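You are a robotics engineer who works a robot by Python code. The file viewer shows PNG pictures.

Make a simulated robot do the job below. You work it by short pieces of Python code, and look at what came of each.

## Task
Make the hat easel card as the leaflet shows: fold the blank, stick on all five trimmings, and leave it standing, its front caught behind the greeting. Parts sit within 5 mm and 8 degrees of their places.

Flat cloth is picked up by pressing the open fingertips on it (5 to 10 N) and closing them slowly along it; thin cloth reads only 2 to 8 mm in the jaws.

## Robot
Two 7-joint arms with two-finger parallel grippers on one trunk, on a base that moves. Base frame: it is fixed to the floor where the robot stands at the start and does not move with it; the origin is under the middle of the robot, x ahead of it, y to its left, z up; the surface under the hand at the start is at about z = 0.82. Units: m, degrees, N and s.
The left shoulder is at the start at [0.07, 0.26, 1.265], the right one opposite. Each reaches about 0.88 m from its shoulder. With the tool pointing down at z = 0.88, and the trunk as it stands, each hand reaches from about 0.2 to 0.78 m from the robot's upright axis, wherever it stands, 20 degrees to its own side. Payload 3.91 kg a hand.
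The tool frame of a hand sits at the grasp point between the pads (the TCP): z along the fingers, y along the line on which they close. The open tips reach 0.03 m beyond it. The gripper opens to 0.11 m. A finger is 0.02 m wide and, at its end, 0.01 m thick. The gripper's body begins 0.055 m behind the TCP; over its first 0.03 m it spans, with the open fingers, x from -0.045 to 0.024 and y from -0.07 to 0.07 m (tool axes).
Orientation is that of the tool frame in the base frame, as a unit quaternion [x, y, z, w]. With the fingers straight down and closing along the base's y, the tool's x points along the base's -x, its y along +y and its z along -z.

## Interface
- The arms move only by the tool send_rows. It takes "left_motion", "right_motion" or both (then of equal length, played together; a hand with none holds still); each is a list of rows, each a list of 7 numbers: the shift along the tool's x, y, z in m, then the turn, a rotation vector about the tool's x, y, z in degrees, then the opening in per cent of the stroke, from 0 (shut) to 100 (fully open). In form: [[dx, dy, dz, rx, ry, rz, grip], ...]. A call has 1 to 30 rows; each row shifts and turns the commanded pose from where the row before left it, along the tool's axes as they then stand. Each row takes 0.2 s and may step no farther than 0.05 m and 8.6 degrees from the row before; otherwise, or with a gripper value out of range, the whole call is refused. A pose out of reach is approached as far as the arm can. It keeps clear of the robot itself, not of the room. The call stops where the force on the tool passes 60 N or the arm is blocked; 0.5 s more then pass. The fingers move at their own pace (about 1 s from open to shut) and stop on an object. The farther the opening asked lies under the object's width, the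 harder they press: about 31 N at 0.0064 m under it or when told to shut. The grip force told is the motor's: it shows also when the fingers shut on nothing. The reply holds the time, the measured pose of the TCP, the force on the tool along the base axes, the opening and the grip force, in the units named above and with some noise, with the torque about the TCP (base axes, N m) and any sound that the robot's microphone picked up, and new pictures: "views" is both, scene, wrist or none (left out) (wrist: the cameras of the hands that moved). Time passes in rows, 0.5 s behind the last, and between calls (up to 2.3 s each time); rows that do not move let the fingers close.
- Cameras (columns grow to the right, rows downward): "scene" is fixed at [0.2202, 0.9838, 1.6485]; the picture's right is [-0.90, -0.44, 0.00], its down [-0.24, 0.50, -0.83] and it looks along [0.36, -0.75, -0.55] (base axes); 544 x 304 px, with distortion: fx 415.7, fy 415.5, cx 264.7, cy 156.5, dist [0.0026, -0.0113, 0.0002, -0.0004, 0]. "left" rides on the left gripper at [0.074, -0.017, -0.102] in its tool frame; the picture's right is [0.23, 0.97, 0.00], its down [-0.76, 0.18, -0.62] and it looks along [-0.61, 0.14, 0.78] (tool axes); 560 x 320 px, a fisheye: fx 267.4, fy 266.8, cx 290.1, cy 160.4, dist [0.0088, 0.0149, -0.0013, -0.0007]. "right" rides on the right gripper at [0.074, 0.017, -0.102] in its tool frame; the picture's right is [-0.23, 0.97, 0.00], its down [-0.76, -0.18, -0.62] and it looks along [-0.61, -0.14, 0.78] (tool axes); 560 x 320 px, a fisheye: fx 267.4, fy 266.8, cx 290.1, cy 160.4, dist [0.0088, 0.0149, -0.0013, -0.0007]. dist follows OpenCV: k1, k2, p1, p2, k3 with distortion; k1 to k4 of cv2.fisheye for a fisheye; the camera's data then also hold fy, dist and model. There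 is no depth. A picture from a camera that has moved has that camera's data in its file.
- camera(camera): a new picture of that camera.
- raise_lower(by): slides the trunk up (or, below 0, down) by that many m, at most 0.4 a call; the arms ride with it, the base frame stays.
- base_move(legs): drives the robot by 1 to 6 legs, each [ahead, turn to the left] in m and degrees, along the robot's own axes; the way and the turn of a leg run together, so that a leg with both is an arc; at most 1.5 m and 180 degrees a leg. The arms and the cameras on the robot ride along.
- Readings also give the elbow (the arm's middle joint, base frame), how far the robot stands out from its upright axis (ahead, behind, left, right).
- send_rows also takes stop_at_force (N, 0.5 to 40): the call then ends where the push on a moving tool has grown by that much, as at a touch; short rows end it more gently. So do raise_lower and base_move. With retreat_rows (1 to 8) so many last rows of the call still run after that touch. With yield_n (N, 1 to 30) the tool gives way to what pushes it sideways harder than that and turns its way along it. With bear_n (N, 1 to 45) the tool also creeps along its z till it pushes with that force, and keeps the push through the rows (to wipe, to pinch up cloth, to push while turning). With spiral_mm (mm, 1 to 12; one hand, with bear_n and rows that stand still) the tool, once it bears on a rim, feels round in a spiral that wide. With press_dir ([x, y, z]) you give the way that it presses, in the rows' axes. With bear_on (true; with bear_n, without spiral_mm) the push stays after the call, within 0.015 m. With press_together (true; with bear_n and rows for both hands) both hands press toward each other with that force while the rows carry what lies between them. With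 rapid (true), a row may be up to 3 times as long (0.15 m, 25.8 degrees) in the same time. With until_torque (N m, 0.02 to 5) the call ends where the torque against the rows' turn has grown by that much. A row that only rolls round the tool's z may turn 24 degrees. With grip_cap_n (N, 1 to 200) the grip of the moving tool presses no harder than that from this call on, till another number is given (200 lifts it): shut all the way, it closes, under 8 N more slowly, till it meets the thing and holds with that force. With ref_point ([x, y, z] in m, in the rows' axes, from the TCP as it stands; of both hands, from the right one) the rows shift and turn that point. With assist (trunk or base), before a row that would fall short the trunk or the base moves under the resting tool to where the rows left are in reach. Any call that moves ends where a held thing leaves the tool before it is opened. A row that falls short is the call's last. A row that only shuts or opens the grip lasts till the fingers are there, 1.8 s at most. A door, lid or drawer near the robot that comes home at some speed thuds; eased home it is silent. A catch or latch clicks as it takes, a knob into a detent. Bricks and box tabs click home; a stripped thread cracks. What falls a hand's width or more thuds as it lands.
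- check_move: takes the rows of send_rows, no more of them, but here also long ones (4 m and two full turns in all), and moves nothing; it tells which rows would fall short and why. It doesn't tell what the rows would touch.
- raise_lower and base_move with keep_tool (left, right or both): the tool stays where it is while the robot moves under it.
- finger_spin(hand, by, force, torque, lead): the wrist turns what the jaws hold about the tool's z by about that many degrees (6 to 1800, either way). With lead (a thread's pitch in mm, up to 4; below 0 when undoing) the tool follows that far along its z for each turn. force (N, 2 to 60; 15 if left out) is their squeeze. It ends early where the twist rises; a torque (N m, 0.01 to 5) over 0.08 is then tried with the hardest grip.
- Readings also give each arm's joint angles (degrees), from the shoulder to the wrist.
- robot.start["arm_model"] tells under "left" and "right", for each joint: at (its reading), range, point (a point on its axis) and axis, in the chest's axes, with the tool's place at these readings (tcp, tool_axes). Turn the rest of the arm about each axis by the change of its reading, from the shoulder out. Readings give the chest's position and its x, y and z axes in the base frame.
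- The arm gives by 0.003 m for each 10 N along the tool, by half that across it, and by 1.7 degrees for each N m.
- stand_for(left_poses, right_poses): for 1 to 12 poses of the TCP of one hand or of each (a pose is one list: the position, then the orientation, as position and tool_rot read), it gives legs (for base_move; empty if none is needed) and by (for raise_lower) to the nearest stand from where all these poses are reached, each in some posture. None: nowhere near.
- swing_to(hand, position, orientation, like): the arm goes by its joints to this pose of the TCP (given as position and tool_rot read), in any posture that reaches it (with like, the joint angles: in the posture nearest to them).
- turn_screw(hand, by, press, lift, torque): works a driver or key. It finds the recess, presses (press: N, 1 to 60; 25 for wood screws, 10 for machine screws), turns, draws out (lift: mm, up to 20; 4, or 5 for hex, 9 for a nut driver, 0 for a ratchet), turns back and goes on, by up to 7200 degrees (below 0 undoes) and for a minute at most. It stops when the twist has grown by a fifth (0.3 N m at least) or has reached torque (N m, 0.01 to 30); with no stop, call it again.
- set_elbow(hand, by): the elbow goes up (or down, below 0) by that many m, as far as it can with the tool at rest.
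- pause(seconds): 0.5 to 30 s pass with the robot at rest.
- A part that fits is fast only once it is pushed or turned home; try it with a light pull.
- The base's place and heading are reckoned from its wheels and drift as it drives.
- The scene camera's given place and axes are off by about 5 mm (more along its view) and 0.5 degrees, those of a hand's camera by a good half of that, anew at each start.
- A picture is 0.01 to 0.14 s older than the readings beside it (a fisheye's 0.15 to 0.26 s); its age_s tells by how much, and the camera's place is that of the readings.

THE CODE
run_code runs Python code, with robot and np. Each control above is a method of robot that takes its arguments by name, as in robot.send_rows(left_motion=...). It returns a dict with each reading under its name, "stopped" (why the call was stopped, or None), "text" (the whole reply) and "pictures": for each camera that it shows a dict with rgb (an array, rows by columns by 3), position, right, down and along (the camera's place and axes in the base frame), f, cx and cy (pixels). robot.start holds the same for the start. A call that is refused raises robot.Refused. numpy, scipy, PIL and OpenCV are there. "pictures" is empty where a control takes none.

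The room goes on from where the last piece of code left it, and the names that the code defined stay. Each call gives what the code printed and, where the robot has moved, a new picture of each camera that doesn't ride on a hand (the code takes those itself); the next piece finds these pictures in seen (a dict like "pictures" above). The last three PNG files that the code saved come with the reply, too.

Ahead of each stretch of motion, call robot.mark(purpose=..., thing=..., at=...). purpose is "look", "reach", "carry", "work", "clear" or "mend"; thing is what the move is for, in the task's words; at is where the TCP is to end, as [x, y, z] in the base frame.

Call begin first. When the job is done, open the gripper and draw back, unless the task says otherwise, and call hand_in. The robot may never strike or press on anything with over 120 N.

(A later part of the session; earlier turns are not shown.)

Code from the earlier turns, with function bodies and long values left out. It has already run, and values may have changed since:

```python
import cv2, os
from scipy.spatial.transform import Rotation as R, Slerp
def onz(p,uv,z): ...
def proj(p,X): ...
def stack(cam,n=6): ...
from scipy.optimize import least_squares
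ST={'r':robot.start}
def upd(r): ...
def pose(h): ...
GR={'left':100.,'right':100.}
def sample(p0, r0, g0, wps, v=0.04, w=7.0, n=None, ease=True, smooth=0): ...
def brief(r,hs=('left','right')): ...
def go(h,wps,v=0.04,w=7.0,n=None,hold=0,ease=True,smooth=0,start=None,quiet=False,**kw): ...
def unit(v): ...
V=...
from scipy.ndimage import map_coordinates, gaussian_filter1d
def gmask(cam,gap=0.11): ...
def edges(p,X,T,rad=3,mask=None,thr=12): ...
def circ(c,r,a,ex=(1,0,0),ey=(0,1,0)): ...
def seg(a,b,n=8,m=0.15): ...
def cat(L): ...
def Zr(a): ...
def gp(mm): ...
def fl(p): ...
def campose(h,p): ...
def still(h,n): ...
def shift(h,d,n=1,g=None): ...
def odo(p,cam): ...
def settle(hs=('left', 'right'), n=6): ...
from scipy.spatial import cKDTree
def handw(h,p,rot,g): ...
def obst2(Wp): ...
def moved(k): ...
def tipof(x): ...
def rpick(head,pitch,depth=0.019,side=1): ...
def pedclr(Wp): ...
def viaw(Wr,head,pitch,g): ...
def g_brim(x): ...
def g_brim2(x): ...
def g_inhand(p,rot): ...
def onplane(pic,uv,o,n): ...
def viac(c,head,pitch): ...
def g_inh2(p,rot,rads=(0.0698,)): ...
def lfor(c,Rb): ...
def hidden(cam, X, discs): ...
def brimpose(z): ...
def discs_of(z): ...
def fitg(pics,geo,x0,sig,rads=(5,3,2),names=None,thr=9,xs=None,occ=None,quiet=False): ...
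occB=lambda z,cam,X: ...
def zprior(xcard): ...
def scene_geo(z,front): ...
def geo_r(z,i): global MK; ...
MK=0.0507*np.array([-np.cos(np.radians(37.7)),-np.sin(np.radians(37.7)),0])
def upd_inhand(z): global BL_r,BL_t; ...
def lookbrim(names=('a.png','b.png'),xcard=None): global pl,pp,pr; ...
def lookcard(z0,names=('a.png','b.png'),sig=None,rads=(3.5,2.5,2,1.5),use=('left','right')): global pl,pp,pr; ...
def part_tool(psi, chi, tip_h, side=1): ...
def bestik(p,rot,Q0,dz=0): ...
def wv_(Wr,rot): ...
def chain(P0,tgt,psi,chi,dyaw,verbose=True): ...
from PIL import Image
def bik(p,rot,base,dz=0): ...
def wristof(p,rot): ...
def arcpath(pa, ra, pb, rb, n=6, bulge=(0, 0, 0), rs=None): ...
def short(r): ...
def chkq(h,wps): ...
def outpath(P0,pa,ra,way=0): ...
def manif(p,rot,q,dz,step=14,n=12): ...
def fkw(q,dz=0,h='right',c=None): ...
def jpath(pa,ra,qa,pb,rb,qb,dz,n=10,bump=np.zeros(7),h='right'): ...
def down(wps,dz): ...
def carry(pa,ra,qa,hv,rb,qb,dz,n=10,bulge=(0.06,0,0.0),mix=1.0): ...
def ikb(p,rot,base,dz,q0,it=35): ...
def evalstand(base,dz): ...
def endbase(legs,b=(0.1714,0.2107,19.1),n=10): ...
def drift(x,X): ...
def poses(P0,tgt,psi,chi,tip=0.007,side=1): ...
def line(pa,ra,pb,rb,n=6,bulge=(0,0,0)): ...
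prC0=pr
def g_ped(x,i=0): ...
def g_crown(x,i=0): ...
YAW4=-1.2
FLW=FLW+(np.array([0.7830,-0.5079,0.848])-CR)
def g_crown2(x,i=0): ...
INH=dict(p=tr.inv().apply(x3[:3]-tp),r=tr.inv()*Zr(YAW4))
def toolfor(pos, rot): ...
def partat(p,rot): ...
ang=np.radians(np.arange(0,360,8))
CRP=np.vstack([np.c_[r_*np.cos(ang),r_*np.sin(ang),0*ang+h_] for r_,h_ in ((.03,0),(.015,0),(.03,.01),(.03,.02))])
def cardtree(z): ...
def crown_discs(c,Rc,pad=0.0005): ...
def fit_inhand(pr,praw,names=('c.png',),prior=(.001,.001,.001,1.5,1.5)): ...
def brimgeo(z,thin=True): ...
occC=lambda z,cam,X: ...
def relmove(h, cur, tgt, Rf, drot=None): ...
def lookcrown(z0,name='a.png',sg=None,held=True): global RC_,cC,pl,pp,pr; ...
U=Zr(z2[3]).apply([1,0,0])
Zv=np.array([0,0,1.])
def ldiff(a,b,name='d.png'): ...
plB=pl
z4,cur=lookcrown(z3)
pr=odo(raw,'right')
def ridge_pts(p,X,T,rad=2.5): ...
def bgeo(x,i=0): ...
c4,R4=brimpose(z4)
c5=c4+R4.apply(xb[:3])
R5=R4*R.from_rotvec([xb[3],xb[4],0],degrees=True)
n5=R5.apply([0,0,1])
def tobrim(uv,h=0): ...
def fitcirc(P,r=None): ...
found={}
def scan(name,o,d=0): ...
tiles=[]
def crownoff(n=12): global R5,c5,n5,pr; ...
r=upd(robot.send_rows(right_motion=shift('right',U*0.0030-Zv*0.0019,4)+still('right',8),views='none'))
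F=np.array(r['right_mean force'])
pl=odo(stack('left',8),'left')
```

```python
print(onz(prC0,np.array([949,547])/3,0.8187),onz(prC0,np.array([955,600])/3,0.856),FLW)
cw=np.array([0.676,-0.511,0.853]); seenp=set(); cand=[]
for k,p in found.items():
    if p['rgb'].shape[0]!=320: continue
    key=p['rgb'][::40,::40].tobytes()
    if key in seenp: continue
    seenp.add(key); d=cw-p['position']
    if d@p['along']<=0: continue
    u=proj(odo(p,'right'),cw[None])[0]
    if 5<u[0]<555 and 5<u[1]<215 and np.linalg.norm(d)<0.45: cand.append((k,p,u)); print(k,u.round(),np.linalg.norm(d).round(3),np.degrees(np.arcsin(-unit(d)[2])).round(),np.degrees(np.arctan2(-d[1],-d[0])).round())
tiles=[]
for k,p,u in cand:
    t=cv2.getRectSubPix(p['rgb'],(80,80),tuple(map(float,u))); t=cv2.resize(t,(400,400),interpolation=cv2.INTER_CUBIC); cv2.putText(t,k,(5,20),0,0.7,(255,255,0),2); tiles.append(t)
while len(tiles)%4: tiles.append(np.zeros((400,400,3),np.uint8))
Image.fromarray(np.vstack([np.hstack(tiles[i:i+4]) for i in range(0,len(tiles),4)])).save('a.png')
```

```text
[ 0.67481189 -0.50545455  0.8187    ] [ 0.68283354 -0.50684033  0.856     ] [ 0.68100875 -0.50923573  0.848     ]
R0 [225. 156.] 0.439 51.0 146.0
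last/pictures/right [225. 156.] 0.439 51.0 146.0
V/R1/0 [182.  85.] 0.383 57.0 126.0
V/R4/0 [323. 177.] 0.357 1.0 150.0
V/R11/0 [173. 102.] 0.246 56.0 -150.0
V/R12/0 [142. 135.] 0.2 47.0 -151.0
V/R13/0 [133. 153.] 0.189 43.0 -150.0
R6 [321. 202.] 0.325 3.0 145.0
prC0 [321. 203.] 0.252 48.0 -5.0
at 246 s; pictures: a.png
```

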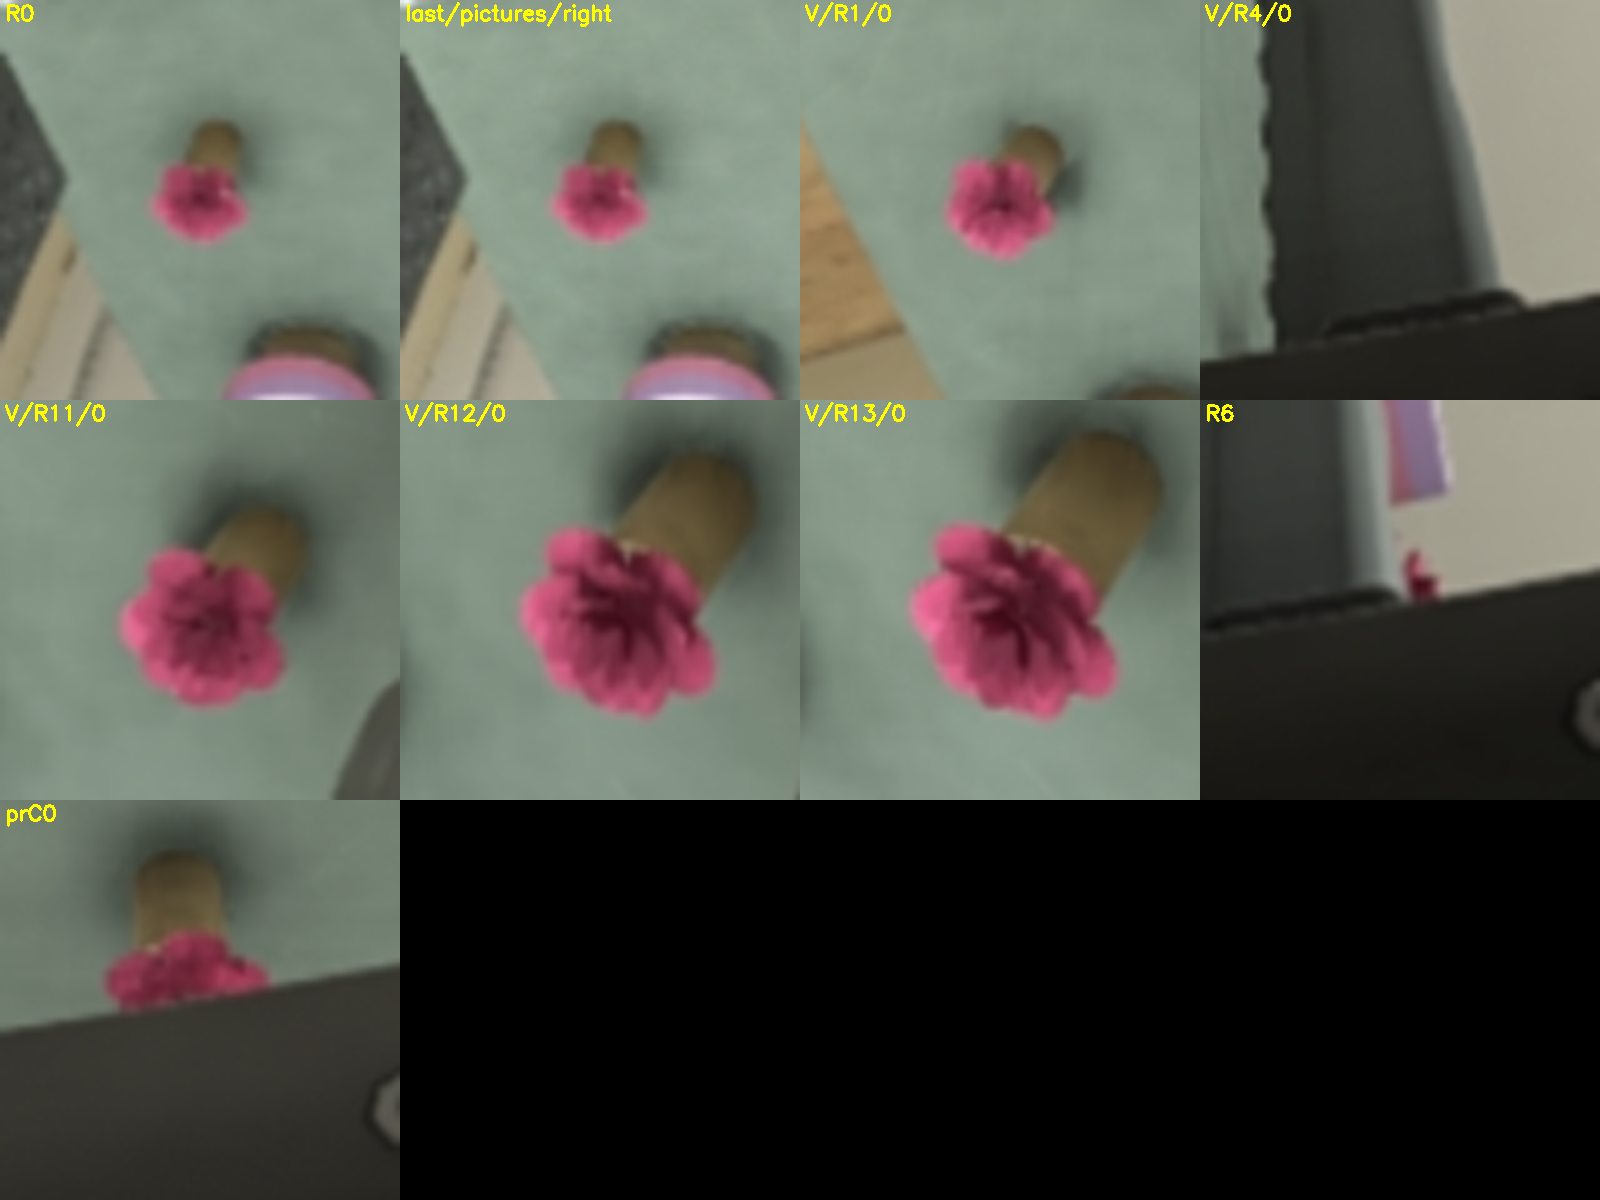

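```python
z5=z4.copy(); z5[:3]+=U*0.0042; z5[2]=0.8203; cb,Rb=brimpose(z5); nb=Rb.apply([0,0,1]); CO=np.array([-.0044,-.0003,0])
FLW=np.array([0.679,-0.506,0.848])
p0,r0=pose('right'); T_=cardtree(z5); TC=cKDTree(cb+Rb.apply(CRP+CO))
for psi,chi in ((0,40),(3,40),(6,40)):
    (pa,ra),(pb,rb)=poses(FLW,MK,psi,chi,tip=0.0035)
    ret=p0+nb*0.045+[0,0,.004]
    out=[(ret,r0,None)]+line(ret,r0,pa+[0,0,.04],ra,8,(-0.02,0,0.035))+[(pa,ra,None)]
    up=pa+[0,0,.035]; back=[(up,ra,None)]+line(up,ra,pb+nb*.04,rb,8,(-0.02,0,0.035))+[(pb,rb,None),(pb-nb*.01,rb,None)]
    A=handw('right',pb,rb,0.04)
    print(psi,chi,chkq('right',out+back)['text'],obst2(A),round(TC.query(A)[0].min()*1000,1),round(T_.query(A)[0].min()*1000,1))
```

```text
0 40 every row is in reach {'table': 13, 'rack': 206, 'leaf': 246, 'ring': 73, 'lid': 165, 'pom': 155} 12.2 3.5
3 40 every row is in reach {'table': 13, 'rack': 209, 'leaf': 247, 'ring': 68, 'lid': 165, 'pom': 155} 12.4 3.0
6 40 every row is in reach {'table': 13, 'rack': 212, 'leaf': 246, 'ring': 63, 'lid': 165, 'pom': 156} 12.7 2.5
at 246 s; pictures: scene
```

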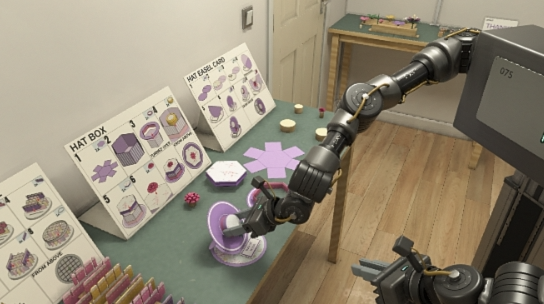

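```python
PSI,CHI=2,40
(pa,ra),(pb,rb)=poses(FLW,MK,PSI,CHI,tip=0.0035)
ret=p0+nb*0.045+[0,0,.004]
robot.mark(purpose='clear',thing='crown',at=fl(ret.round(3)))
rows=shift('right',-U*0.0006+Zv*0.0011,1)+[[0,0,0,0,0,0,gp(72)]]
r=upd(robot.send_rows(right_motion=rows,views='none')); GR['right']=gp(72); brief(r,('right',))
assert r['right_finger_gap']>0.066
p0,r0=pose('right'); ret=p0+nb*0.045+[0,0,.003]
out=[(p0+nb*0.02,r0,gp(72)),(ret,r0,gp(72))]+[(p,rot,gp(72-26*min(1,(i+1)/4))) for i,(p,rot,g) in enumerate(line(ret,r0,pa+[0,0,.04],ra,8,(-0.02,0,0.035)))]
seq=sample(p0,r0,GR['right'],out,0.04,6,None,True,0)
print([(round(TC.query(handw('right',p,rot,g*.0011))[0].min()*1000),round(T_.query(handw('right',p,rot,g*.0011))[0].min()*1000),min(obst2(handw('right',p,rot,g*.0011)).values())) for p,rot,g in seq])
```

```text
t 247.3 stopped: None
  right p [0.6339, 0.2866, 0.9004] z [ 0.821  0.089 -0.565] F [-0.4, 0.8, -0.3] T [0.01, 0.04, 0.0] gap 0.0725 gf 0.0 q [79.8, -6.6, -123.4, 36.9, -62.0, -37.3, 0.5]
  > right joints allow a turn about the tool's z of: [350.0, -180.0]
[(8, 24, 68), (34, 54, 89), (44, 61, 80), (50, 68, 74), (74, 75, 77), (107, 92, 77), (144, 119, 79), (181, 151, 81), (219, 186, 82), (257, 222, 83), (296, 259, 86), (334, 296, 103), (372, 333, 108), (410, 370, 106), (447, 407, 104), (482, 444, 101), (517, 480, 98), (552, 514, 94), (588, 549, 90), (623, 583, 86), (658, 618, 80), (694, 653, 74), (712, 670, 72)]
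at 247 s; pictures: scene
```

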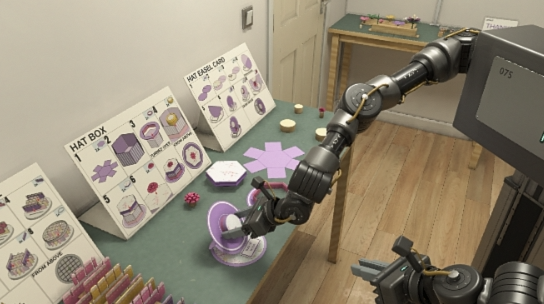

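```python
c4,R4=brimpose(z5); crownoff(); prK2=pr
Image.fromarray(cv2.resize(pr['rgb'],None,fx=2.5,fy=2.5,interpolation=cv2.INTER_CUBIC)).save('a.png')
X,T=circ([-.0043,0,.0201],0.02715,np.r_[np.arange(-160,110,3.)]); e,n_,ok=edges(pr,R5.apply(X)+c5,R5.apply(T),2,None,9); w=fitcirc(tobrim(e[ok],0.0201))[0]
assert abs(w[0]+4.4)<0.8 and ok.sum()>60
cK,RK=c5.copy(),R5
robot.mark(purpose='reach',thing='flower',at=fl(pa.round(3)))
r=go('right',out,v=0.04,w=6,hold=2,views='none')
pp=settle(n=8); pl,pr=odo(pp['left'],'left'),odo(pp['right'],'right'); prF0=pr; plF=pl
Image.fromarray(cv2.resize(pr['rgb'],None,fx=3,fy=3,interpolation=cv2.INTER_CUBIC)).save('right.png')
print(proj(pr,np.array([FLW,FLW+[0,0,.008],[FLW[0],FLW[1],0.8187]]))*3)
```

```text
brim moved [0.2 0.5 0.7] [-0.1  0.2] circle (array([0.1 , 0.06]), np.float64(0.04)) top (array([-4.4 , -0.25, 27.29]), np.float64(0.24)) offset [-4.5  -0.31]
t 252.7 stopped: None
  right p [0.6835, -0.508, 0.9183] z [ 0.025  0.024 -0.999] F [0.6, 0.1, 0.2] T [0.02, 0.01, -0.02] gap 0.0462 gf 0.1 q [92.0, 101.0, -109.7, 73.5, -71.0, 5.4, -109.8]
  > right joints allow a turn about the tool's z of: [280.0, -60.0]
[[839.77746242 286.36736889]
 [838.09567843 300.18603444]
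 [845.00175126 243.97992247]]
at 253 s; pictures: scene, a.png, right.png
```

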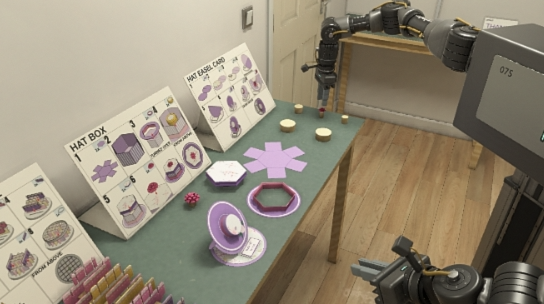

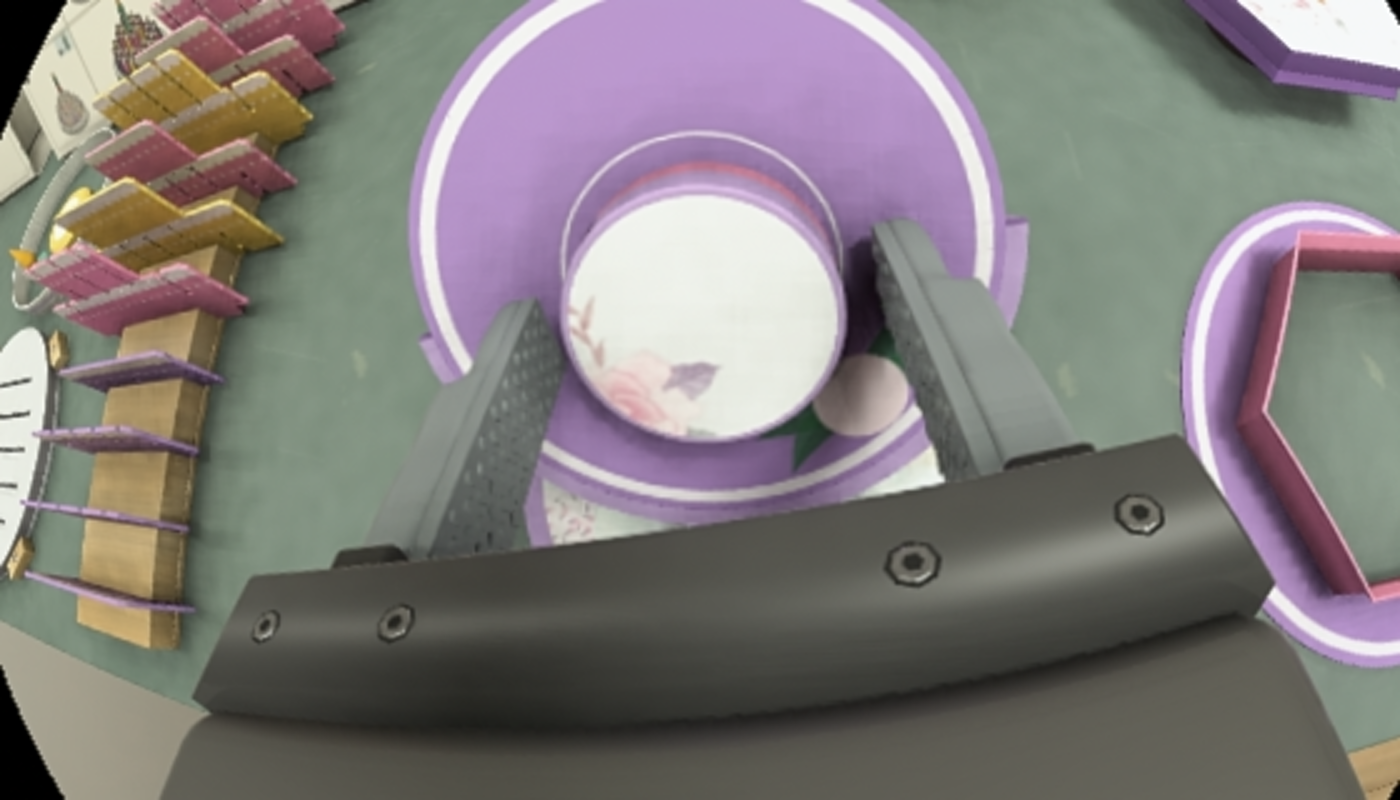

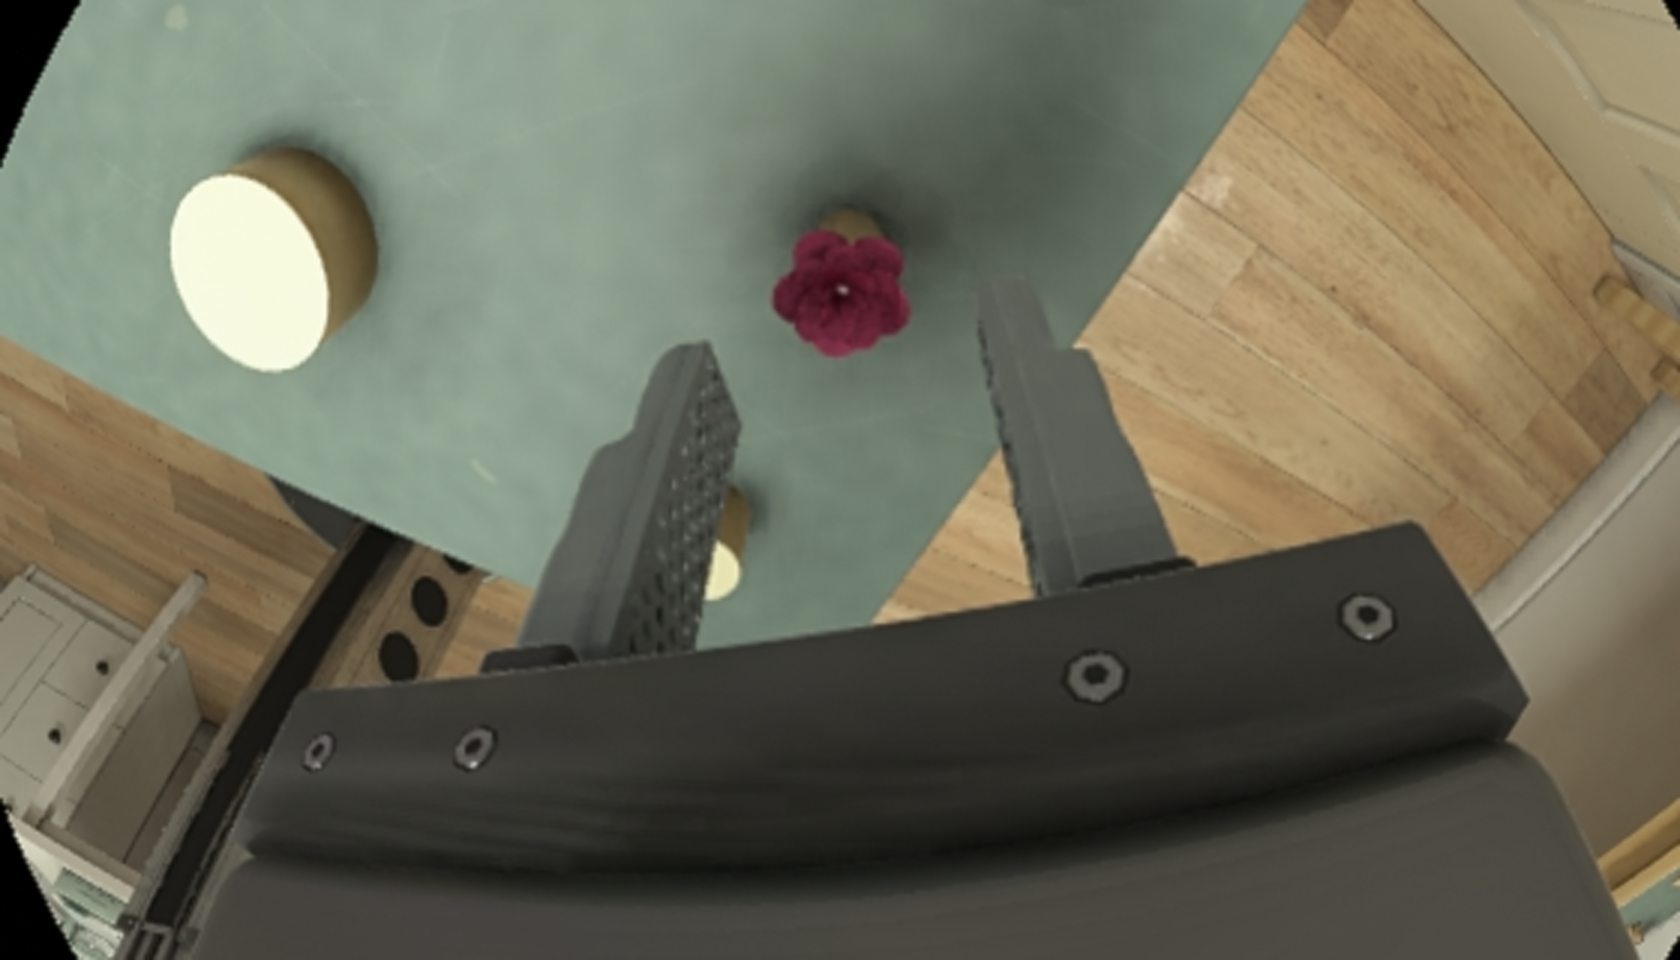

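```python
def redmask(p,u,rad=40):
    im=p['rgb'].astype(float); s=(im[...,0]-im[...,1])/(im[...,0]+im[...,1]+20)
    return s
sub=pr['rgb'][90:104,274:288].astype(float)[...,1]; w=np.maximum(sub-np.median(sub)-25,0); yy,xx=np.mgrid[90:104,274:288]; uh=np.array([(w*xx).sum(),(w*yy).sum()])/w.sum(); print('hole',uh*3,onz(pr,uh,0.848))
xq=fitg([(pr,'right')],lambda x,i:circ([x[0],x[1],0.8187],x[2],np.arange(-30,90,6.)),[0.678,-0.507,0.0085],[.003,.003,.001],rads=(3,2,1.5),thr=5); print('post',xq)
def outline(p,u0,n=72,r0=8,r1=40,thr=0.22):
    s=redmask(p,u0); o=[]
    for a in np.radians(np.arange(0,360,360/n)):
        t=np.arange(r0,r1,0.1); v=map_coordinates(s,[u0[1]+t*np.sin(a),u0[0]+t*np.cos(a)],order=1); k=np.argmax(v<thr); o.append(u0+t[k]*np.array([np.cos(a),np.sin(a)]))
    return np.array(o)
ol=outline(pr,uh)
for h_ in (0.002,0.004,0.006):
    P=onz(pr,ol,0.848+h_)[:,:2]; c=P.mean(0); s=least_squares(lambda x:np.hypot(*(P-x[:2]).T)-x[2],[*c,0.015]).x; print(h_,s.round(4),np.hypot(*(P-s[:2]).T).max().round(4))
tp,tr=campose('right',pp['right']); print('tool',tp,pose('right')[0])
im=cv2.resize(pr['rgb'][60:130,245:315],None,fx=12,fy=12,interpolation=cv2.INTER_CUBIC); im=np.clip(im.astype(float)*1.4,0,255).astype(np.uint8)
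for u in ol: cv2.circle(im,tuple((((u-[245,60])+.5)*12).astype(int).tolist()),2,(255,255,0),-1)
Image.fromarray(im).save('a.png')
```

```text
hole [841.77745665 288.39017341] [ 0.67874001 -0.50662508  0.848     ]
fit right n 20 med 0.1 shift [-0.2 -0.1  0.1]
post [ 0.67978488 -0.50623886  0.0086268 ]
0.002 [ 0.6786 -0.5068  0.0148] 0.0165
0.004 [ 0.6794 -0.5065  0.0146] 0.0163
0.006 [ 0.6802 -0.5063  0.0144] 0.0161
tool [ 0.68324268 -0.50818644  0.91884879] [ 0.68324 -0.50819  0.91885]
at 253 s; pictures: a.png
```

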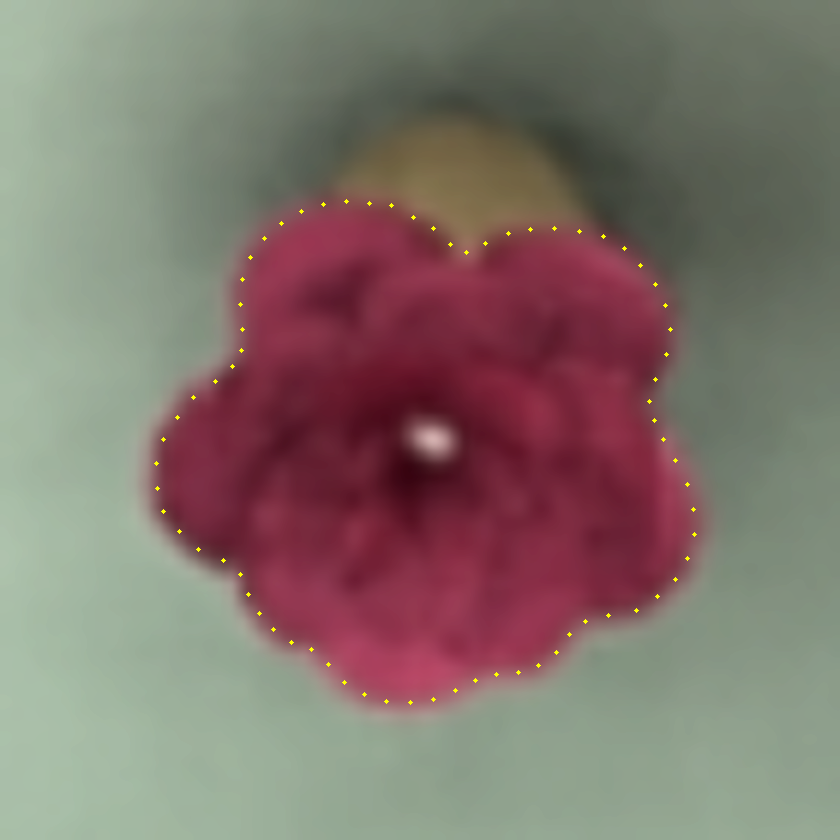

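```python
FLW=np.array([0.6795,-0.5064,0.848]); (pa,ra),(pb,rb)=poses(FLW,MK,PSI,CHI,tip=0.0035)
r=go('right',[(pa+[0,0,.02],ra,gp(46)),(pa,ra,gp(46))],v=0.012,w=5,hold=3,views='none')
pp=settle(('right',),8); pr=odo(pp['right'],'right'); prF1=pr
tp,tr=campose('right',pp['right']); print('tool',tp,'planned',pa)
u0=proj(pr,FLW[None]+[0,0,.003])[0]; ol=outline(pr,u0,r1=50)
for h_ in (0.002,0.004,0.006):
    P=onz(pr,ol,0.848+h_)[:,:2]; c=P.mean(0); s=least_squares(lambda x:np.hypot(*(P-x[:2]).T)-x[2],[*c,0.015]).x; print(h_,s.round(4),np.hypot(*(P-s[:2]).T).max().round(4),(tr.inv().apply(np.r_[s[:2],.848]-tp)*1000).round(1))
xq=fitg([(pr,'right')],lambda x,i:circ([x[0],x[1],0.8187],x[2],np.arange(-30,90,6.)),[0.6795,-0.5064,0.0086],[.003,.003,.001],rads=(3,2,1.5),thr=5); print('post',xq)
Image.fromarray(cv2.resize(pr['rgb'],None,fx=3,fy=3,interpolation=cv2.INTER_CUBIC)).save('right.png')
```

```text
t 254.3 stopped: None
  right p [0.6776, -0.505, 0.8827] z [ 0.024  0.023 -0.999] F [0.0, -0.4, 0.5] T [-0.01, -0.04, 0.01] gap 0.0462 gf 0.0 q [96.9, 99.6, -123.3, 73.3, -62.4, 7.0, -107.1]
  > right joints allow a turn about the tool's z of: [290.0, -70.0]
tool [ 0.67724127 -0.50511245  0.88285111] planned [ 0.67868404 -0.50705604  0.88148172]
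0.002 [ 0.6765 -0.5054  0.0151] 0.0169 [-1.9 -0.2 34.8]
0.004 [ 0.6774 -0.505   0.0149] 0.0166 [-0.9  0.2 34.8]
0.006 [ 0.6784 -0.5047  0.0147] 0.0163 [ 0.1  0.5 34.9]
fit right n 20 med 0.19 shift [ 0.2 -0.1 -0.1]
post [ 0.67767983 -0.5050589   0.00952517]
at 254 s; pictures: scene, right.png
```

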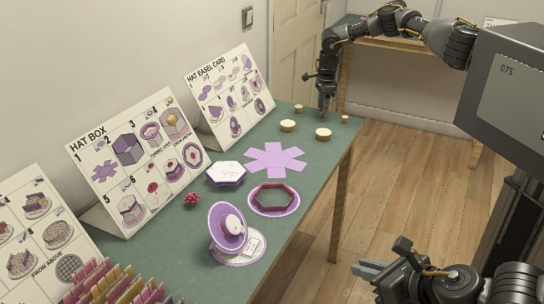

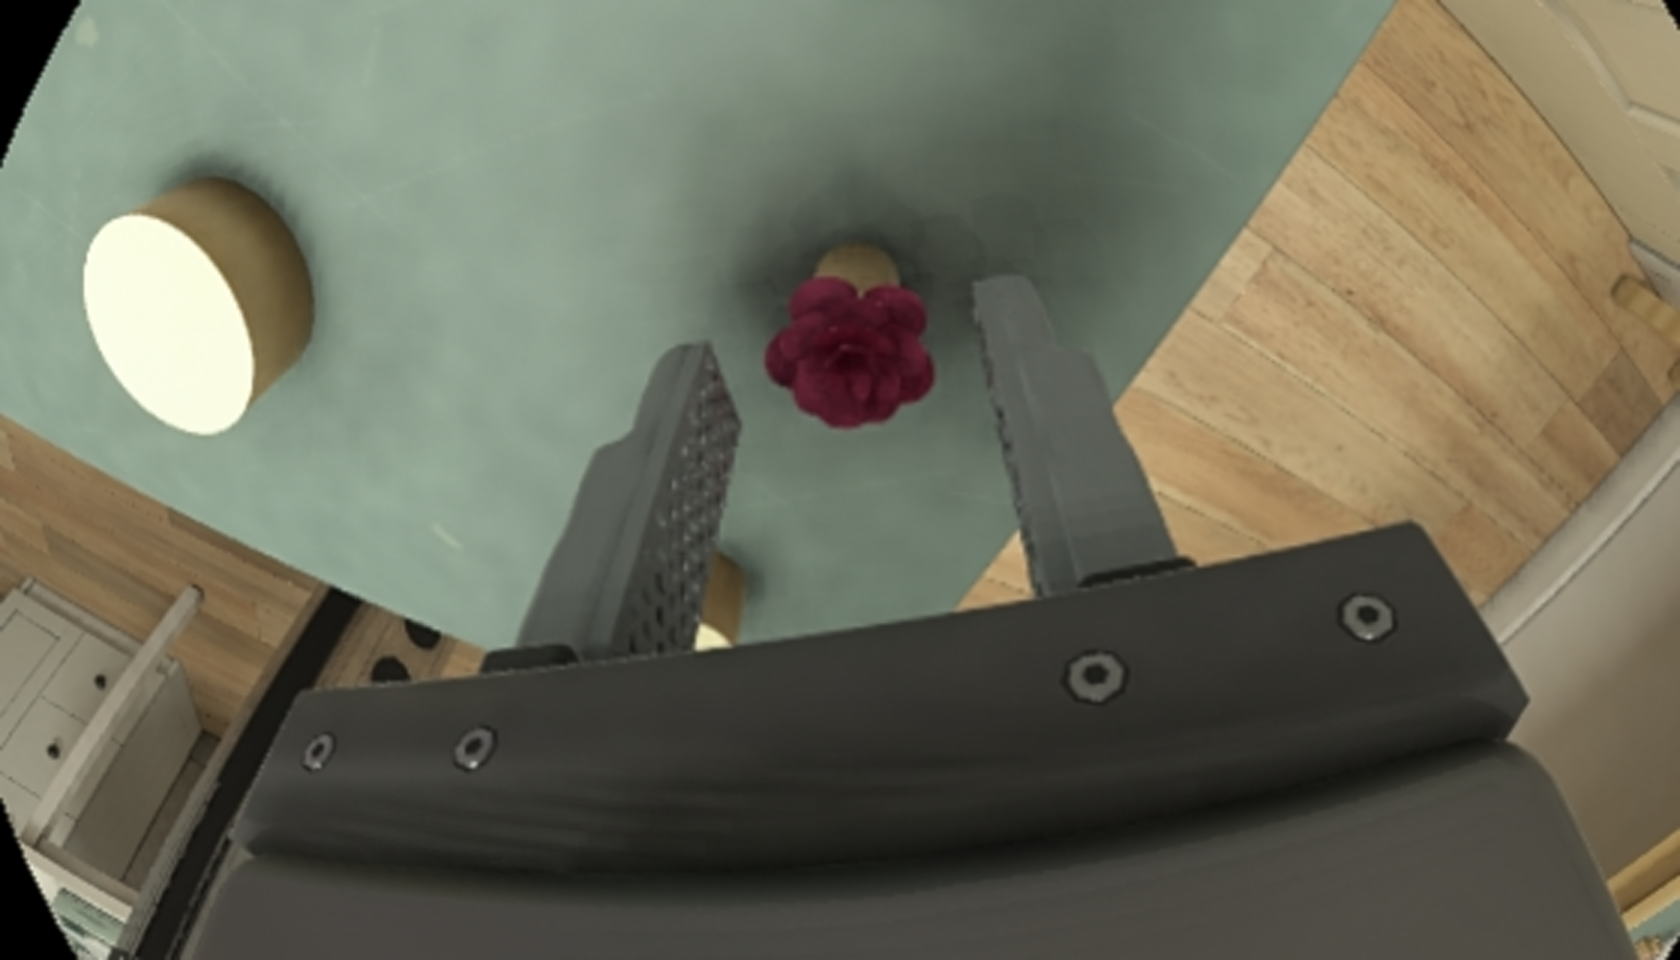

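```python
GR['right']=0.0
r=upd(robot.send_rows(right_motion=still('right',3),grip_cap_n=8,views='none')); brief(r,('right',)); print(r.get('right_mean force'))
pp=settle(('right',),8); pr=odo(pp['right'],'right'); prF2=pr
Image.fromarray(cv2.resize(np.hstack([prF1['rgb'][70:170,225:345],prF2['rgb'][70:170,225:345]]),None,fx=7,fy=7,interpolation=cv2.INTER_CUBIC)).save('a.png')
```

```text
t 256.7 stopped: None
  right p [0.678, -0.5047, 0.8825] z [ 0.024  0.021 -0.999] F [-0.5, -0.3, -0.7] T [0.01, 0.03, 0.02] gap 0.0285 gf 7.0 q [96.8, 99.5, -123.2, 73.3, -62.4, 7.0, -107.0]
  > right joints allow a turn about the tool's z of: [290.0, -70.0]
[0.26, -0.08, 0.12]
at 257 s; pictures: scene, a.png
```

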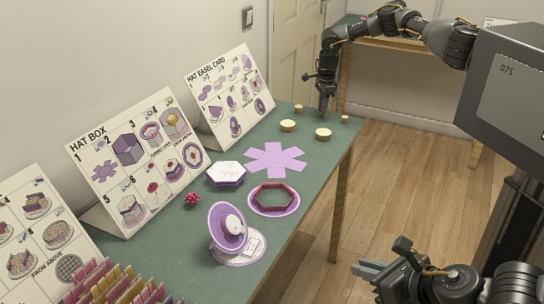

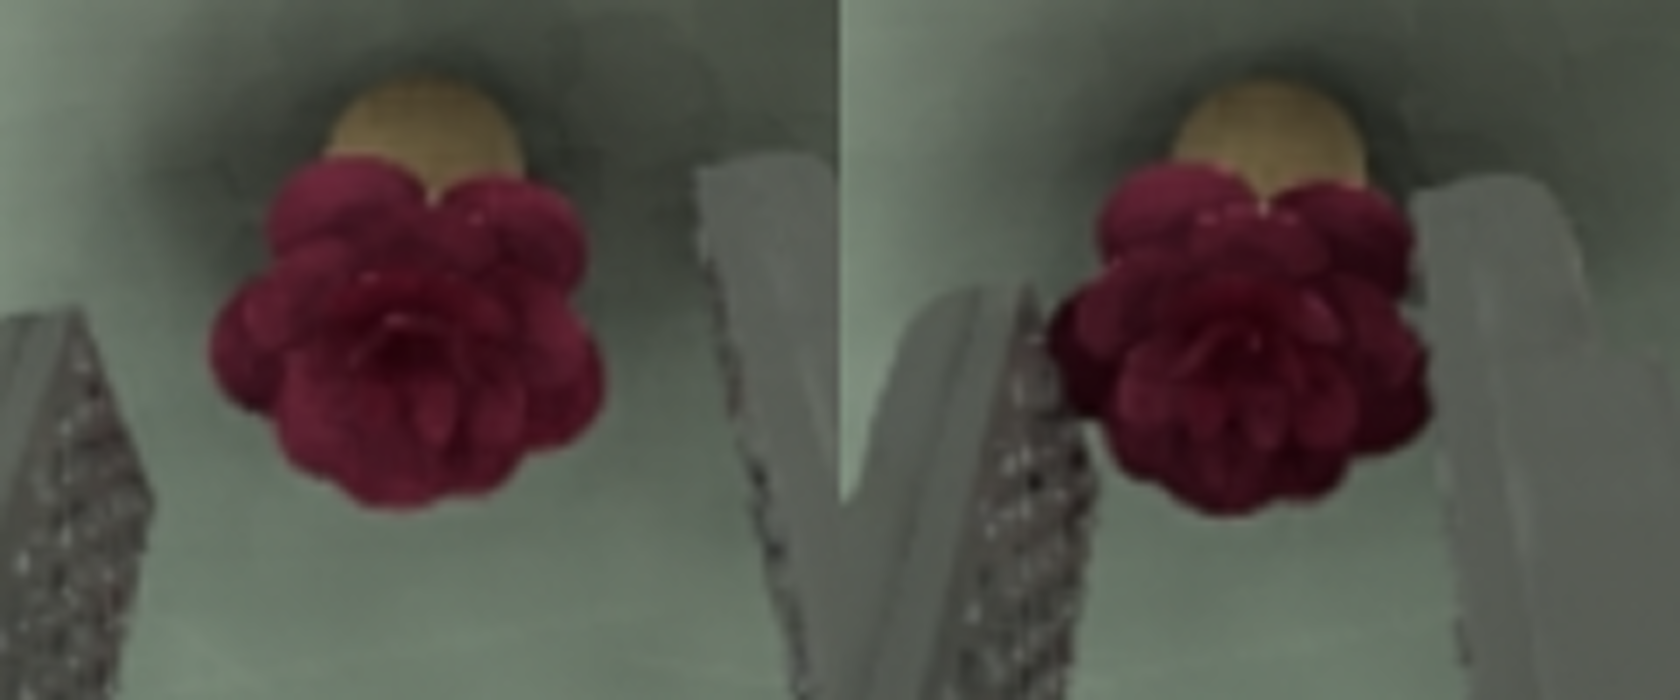

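```python
tp,tr=campose('right',pp['right']); INHC=dict(INH)
INH=dict(p=np.array([-0.0011,-0.0005,0.0342]),r=tr.inv()*Zr(YAW4))
FLP=np.vstack([np.c_[r_*np.cos(ang),r_*np.sin(ang),0*ang+h_] for r_,h_ in ((.016,0),(.008,0),(.016,.012))])
z5[:3]+=(cK-cb)*[1,1,0]; cb,Rb=brimpose(z5); nb=Rb.apply([0,0,1]); T_=cardtree(z5); TC=cKDTree(cb+Rb.apply(CRP+CO))
p0,r0=pose('right'); hv,rb=toolfor(cb+Rb.apply(MK+[0.002,-.001,0.025]),Rb)
up=p0+[0,0,.035]; path=[(up,r0,None)]+line(up,r0,hv,rb,10,(-0.025,0,0.06))
print(chkq('right',path+[(hv-nb*.03,rb,None)])['text'])
seq=sample(p0,r0,0,path,0.04,6,None,True,0); worst=1e9
for p,rot,g in seq:
    a,b_=partat(p,rot); A=np.vstack([handw('right',p,rot,.029),a+b_.apply(FLP)]); o=obst2(A); d=[round(T_.query(A)[0].min()*1000),round(TC.query(A)[0].min()*1000),min(o.values())]; worst=min(worst,*d)
    print(p.round(3),d,min(o,key=o.get),pedclr(A)[:2])
```

```text
every row is in reach
[ 0.678 -0.505  0.902] [666, 708, 48] table [110, 62]
[ 0.673 -0.483  0.923] [648, 689, 69] table [97, 73]
[ 0.665 -0.447  0.932] [614, 654, 78] table [74, 85]
[ 0.657 -0.41   0.94 ] [580, 620, 85] table [62, 106]
[ 0.65  -0.373  0.947] [546, 585, 91] table [62, 133]
[ 0.643 -0.335  0.953] [512, 550, 97] table [67, 164]
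[ 0.636 -0.297  0.958] [479, 515, 101] table [75, 195]
[ 0.63  -0.259  0.961] [445, 480, 104] table [93, 224]
[ 0.625 -0.221  0.964] [412, 445, 106] table [119, 251]
[ 0.62  -0.183  0.965] [378, 410, 107] table [149, 280]
[ 0.615 -0.145  0.965] [342, 375, 107] table [180, 310]
[ 0.611 -0.107  0.963] [305, 341, 106] table [213, 342]
[ 0.608 -0.068  0.961] [268, 305, 87] ring [239, 374]
[ 0.605 -0.03   0.957] [232, 267, 73] ring [266, 407]
[0.603 0.008 0.952] [195, 229, 68] ring [295, 440]
[0.601 0.046 0.945] [160, 191, 62] ring [325, 473]
[0.599 0.084 0.938] [125, 154, 54] ring [356, 507]
[0.598 0.121 0.929] [92, 117, 46] ring [388, 541]
[0.598 0.159 0.92 ] [63, 81, 39] ring [420, 575]
[0.598 0.196 0.909] [42, 48, 48] ring [453, 609]
[0.599 0.232 0.897] [30, 17, 41] table [486, 643]
[0.599 0.251 0.891] [25, 5, 35] table [503, 660]
at 257 s; pictures: scene
```

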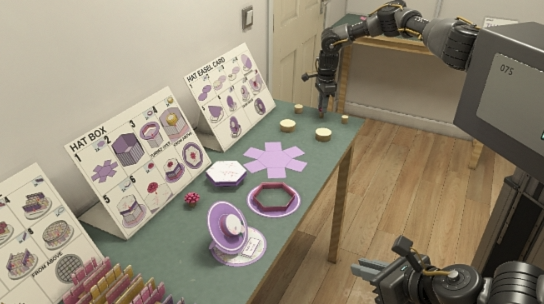

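```python
hv,rb=toolfor(cb+Rb.apply(MK+[0.0,-.003,0.032]),Rb)
path=[(up,r0,None)]+line(up,r0,hv,rb,10,(-0.025,0,0.055))
robot.mark(purpose='carry',thing='flower',at=fl(toolfor(cb+Rb.apply(MK),Rb)[0].round(3)))
r=go('right',path,v=0.04,w=6,hold=3,views='none'); print(r.get('right_mean force'))
pp=settle(n=10); pl,pr=odo(pp['left'],'left'),odo(pp['right'],'right'); prF3=pr
Image.fromarray(cv2.resize(pr['rgb'],None,fx=3,fy=3,interpolation=cv2.INTER_CUBIC)).save('right.png')
Image.fromarray(cv2.resize(np.hstack([prF2['rgb'][70:170,225:345],prF3['rgb'][70:170,225:345]]),None,fx=7,fy=7,interpolation=cv2.INTER_CUBIC)).save('a.png')
```

```text
t 261.8 stopped: None
  right p [0.5912, 0.2484, 0.893] z [ 0.765  0.116 -0.633] F [-0.5, 0.2, 0.3] T [0.02, -0.01, 0.01] gap 0.0285 gf 7.6 q [84.7, -1.9, -127.6, 60.9, -69.3, -36.3, -19.0]
  > right joints allow a turn about the tool's z of: [360.0, -160.0]
[0.01, 0.7, -0.22]
at 262 s; pictures: scene, right.png, a.png
```

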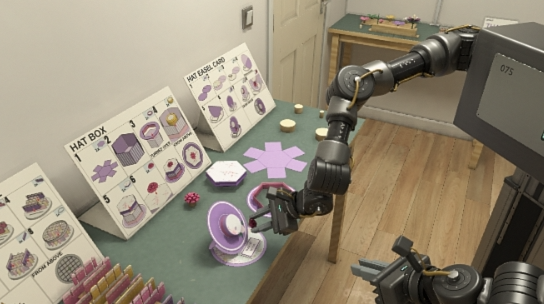

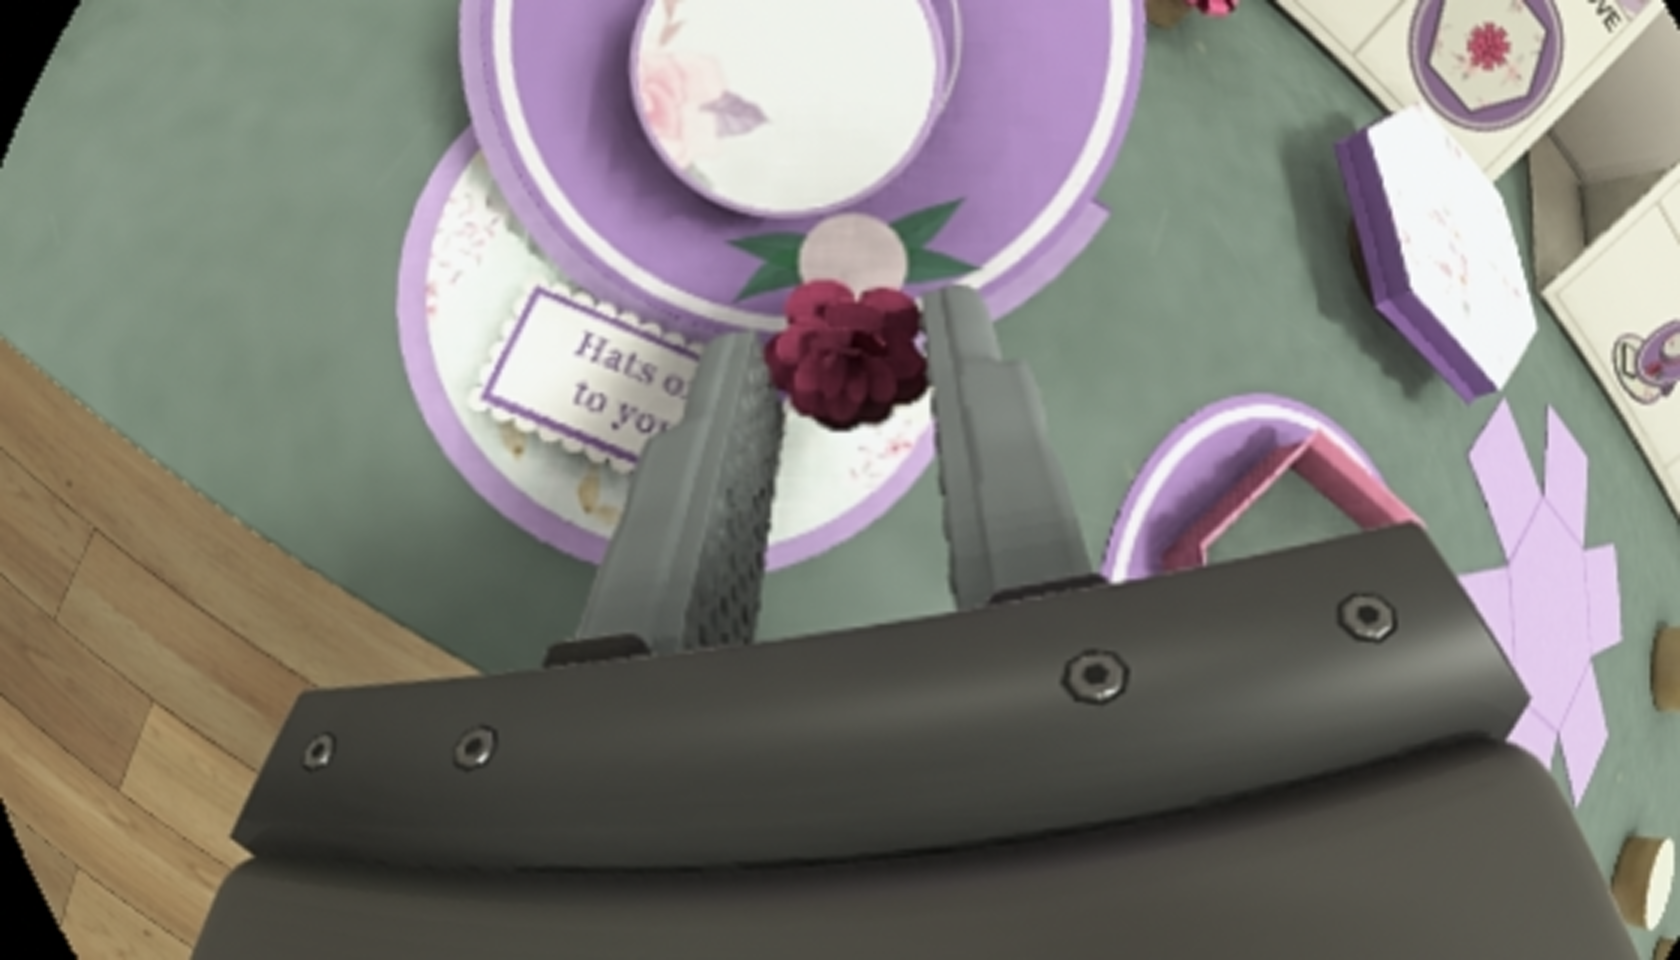

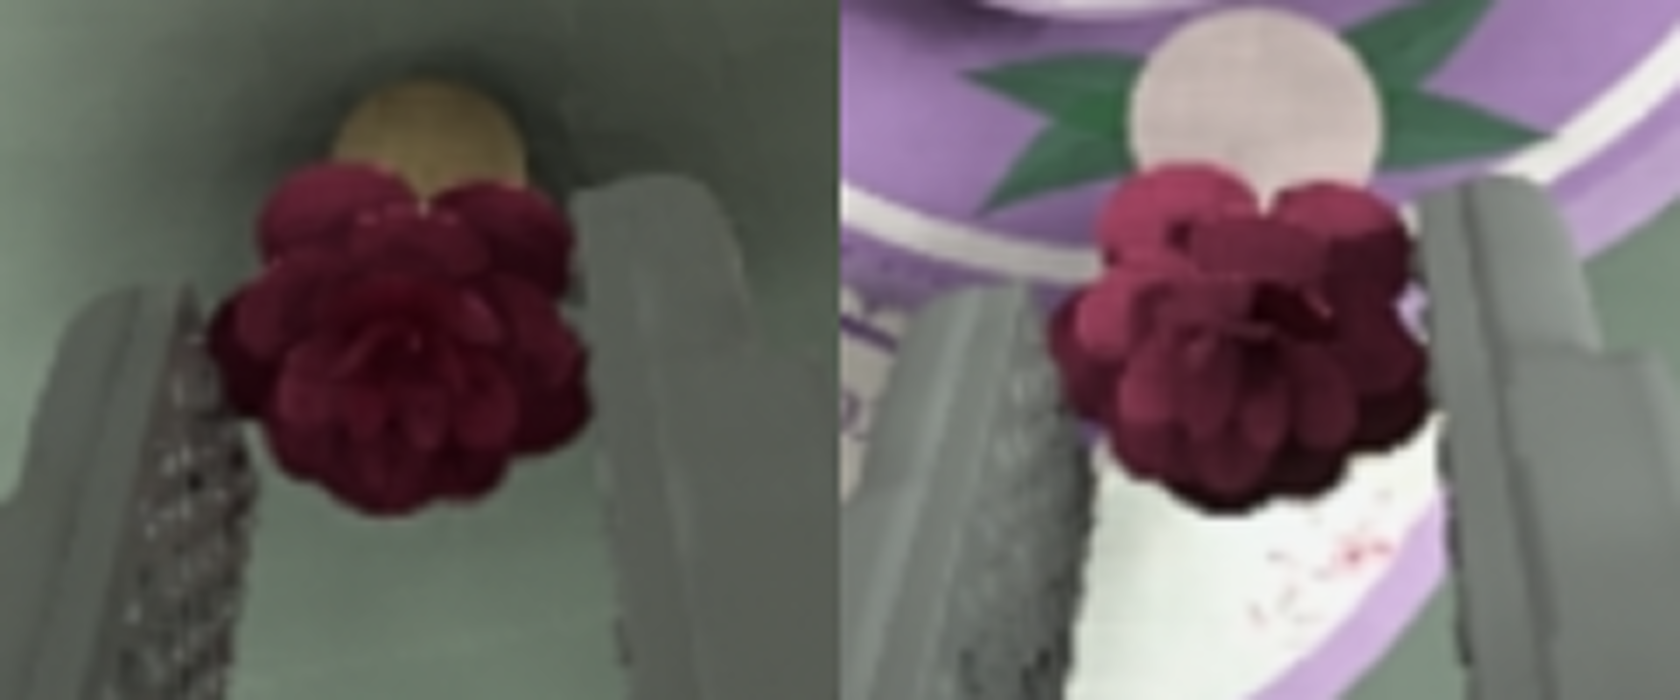

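```python
def occF(z,cam,X):
    c,Rr=brimpose(z); return hidden(cam,X,discs_of(z)+crown_discs(c+Rr.apply(CO),Rr,0.001)+[(cF+RF.apply([0,0,h_]),RF,0.017,-1,1) for h_ in (0.002,0.007,0.012)])
def lookfl(z0,name='a.png',fresh=True,sg=None):
    global pp,pl,pr,cF,RF,c5,R5,n5
    if fresh: pp=settle(n=10); pl,pr=odo(pp['left'],'left'),odo(pp['right'],'right')
    tp,tr=campose('right',pp['right']); cF,RF=partat(tp,tr)
    z=fitg([(pr,'right')],lambda z,i:scene_geo(z,True),z0,[.003,.003,.002,1.5,.4,.4,.4,.3,.0007,.0007,.0003,.2,.2,.7] if sg is None else sg,rads=(3.5,2.5,2,1.5),names=[name],occ=occF); print(z.round(4),tipof(z[:8]))
    c,Rr=brimpose(z); cur=Rr.inv().apply(cF-c); print('flower rel. mark',((cur-MK)*1000).round(1),(Rr.inv()*RF).as_rotvec(degrees=True).round(1)); c5,R5=c,Rr; n5=R5.apply([0,0,1]); return z,cur
z6,cur=lookfl(z5,fresh=False)
def pts_on(c,r_,aa,h=0,rad=2,thr=9):
    X,T=circ([c[0],c[1],h],r_,aa); X=R5.apply(X)+c5; e,n_,ok=edges(pr,X,R5.apply(T),rad,gmask('right',ST['r']['right_finger_gap']),thr)
    if h==0: ok&=~occF(z6,pr['position'],X)
    return e[ok]
print('camera',R5.inv().apply(pr['position']-c5).round(4))
print('ring',fitcirc(tobrim(pts_on([0,0],0.063,np.arange(0,360,2.),rad=1.5))))
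P=tobrim(pts_on(MK,0.012,np.arange(0,360,6.))); print('mark',fitcirc(P-MK[:2]))
e=pts_on(CO,0.02715,np.arange(0,360,3.),0.0201); print(len(e))
for h in (0.019,0.020,0.021): print('crown top',h,fitcirc(tobrim(e,h)))
```

```text
fit right n 239 med 0.14 shift [-0.2 -0.   0.1]
[  0.6376   0.2884   0.8201   5.7666   0.2904  -0.1976 125.5348 102.6864   0.0008  -0.0001   0.0025   0.2941  -0.5078   0.4785] [-20.6  -0.    2. ]
flower rel. mark [-3.3 -2.6 33.7] [ 0.8 -0.4 -0.2]
camera [ 0.0197 -0.0105  0.1684]
ring (array([ 0.05, -0.03, 62.79]), np.float64(0.06))
mark (array([ 0.02, -0.06, 12.04]), np.float64(0.04))
77
crown top 0.019 (array([-4.53, -0.04, 27.92]), np.float64(0.18))
crown top 0.02 (array([-4.37, -0.11, 27.73]), np.float64(0.18))
crown top 0.021 (array([-4.2 , -0.18, 27.54]), np.float64(0.18))
at 262 s; pictures: a.png
```

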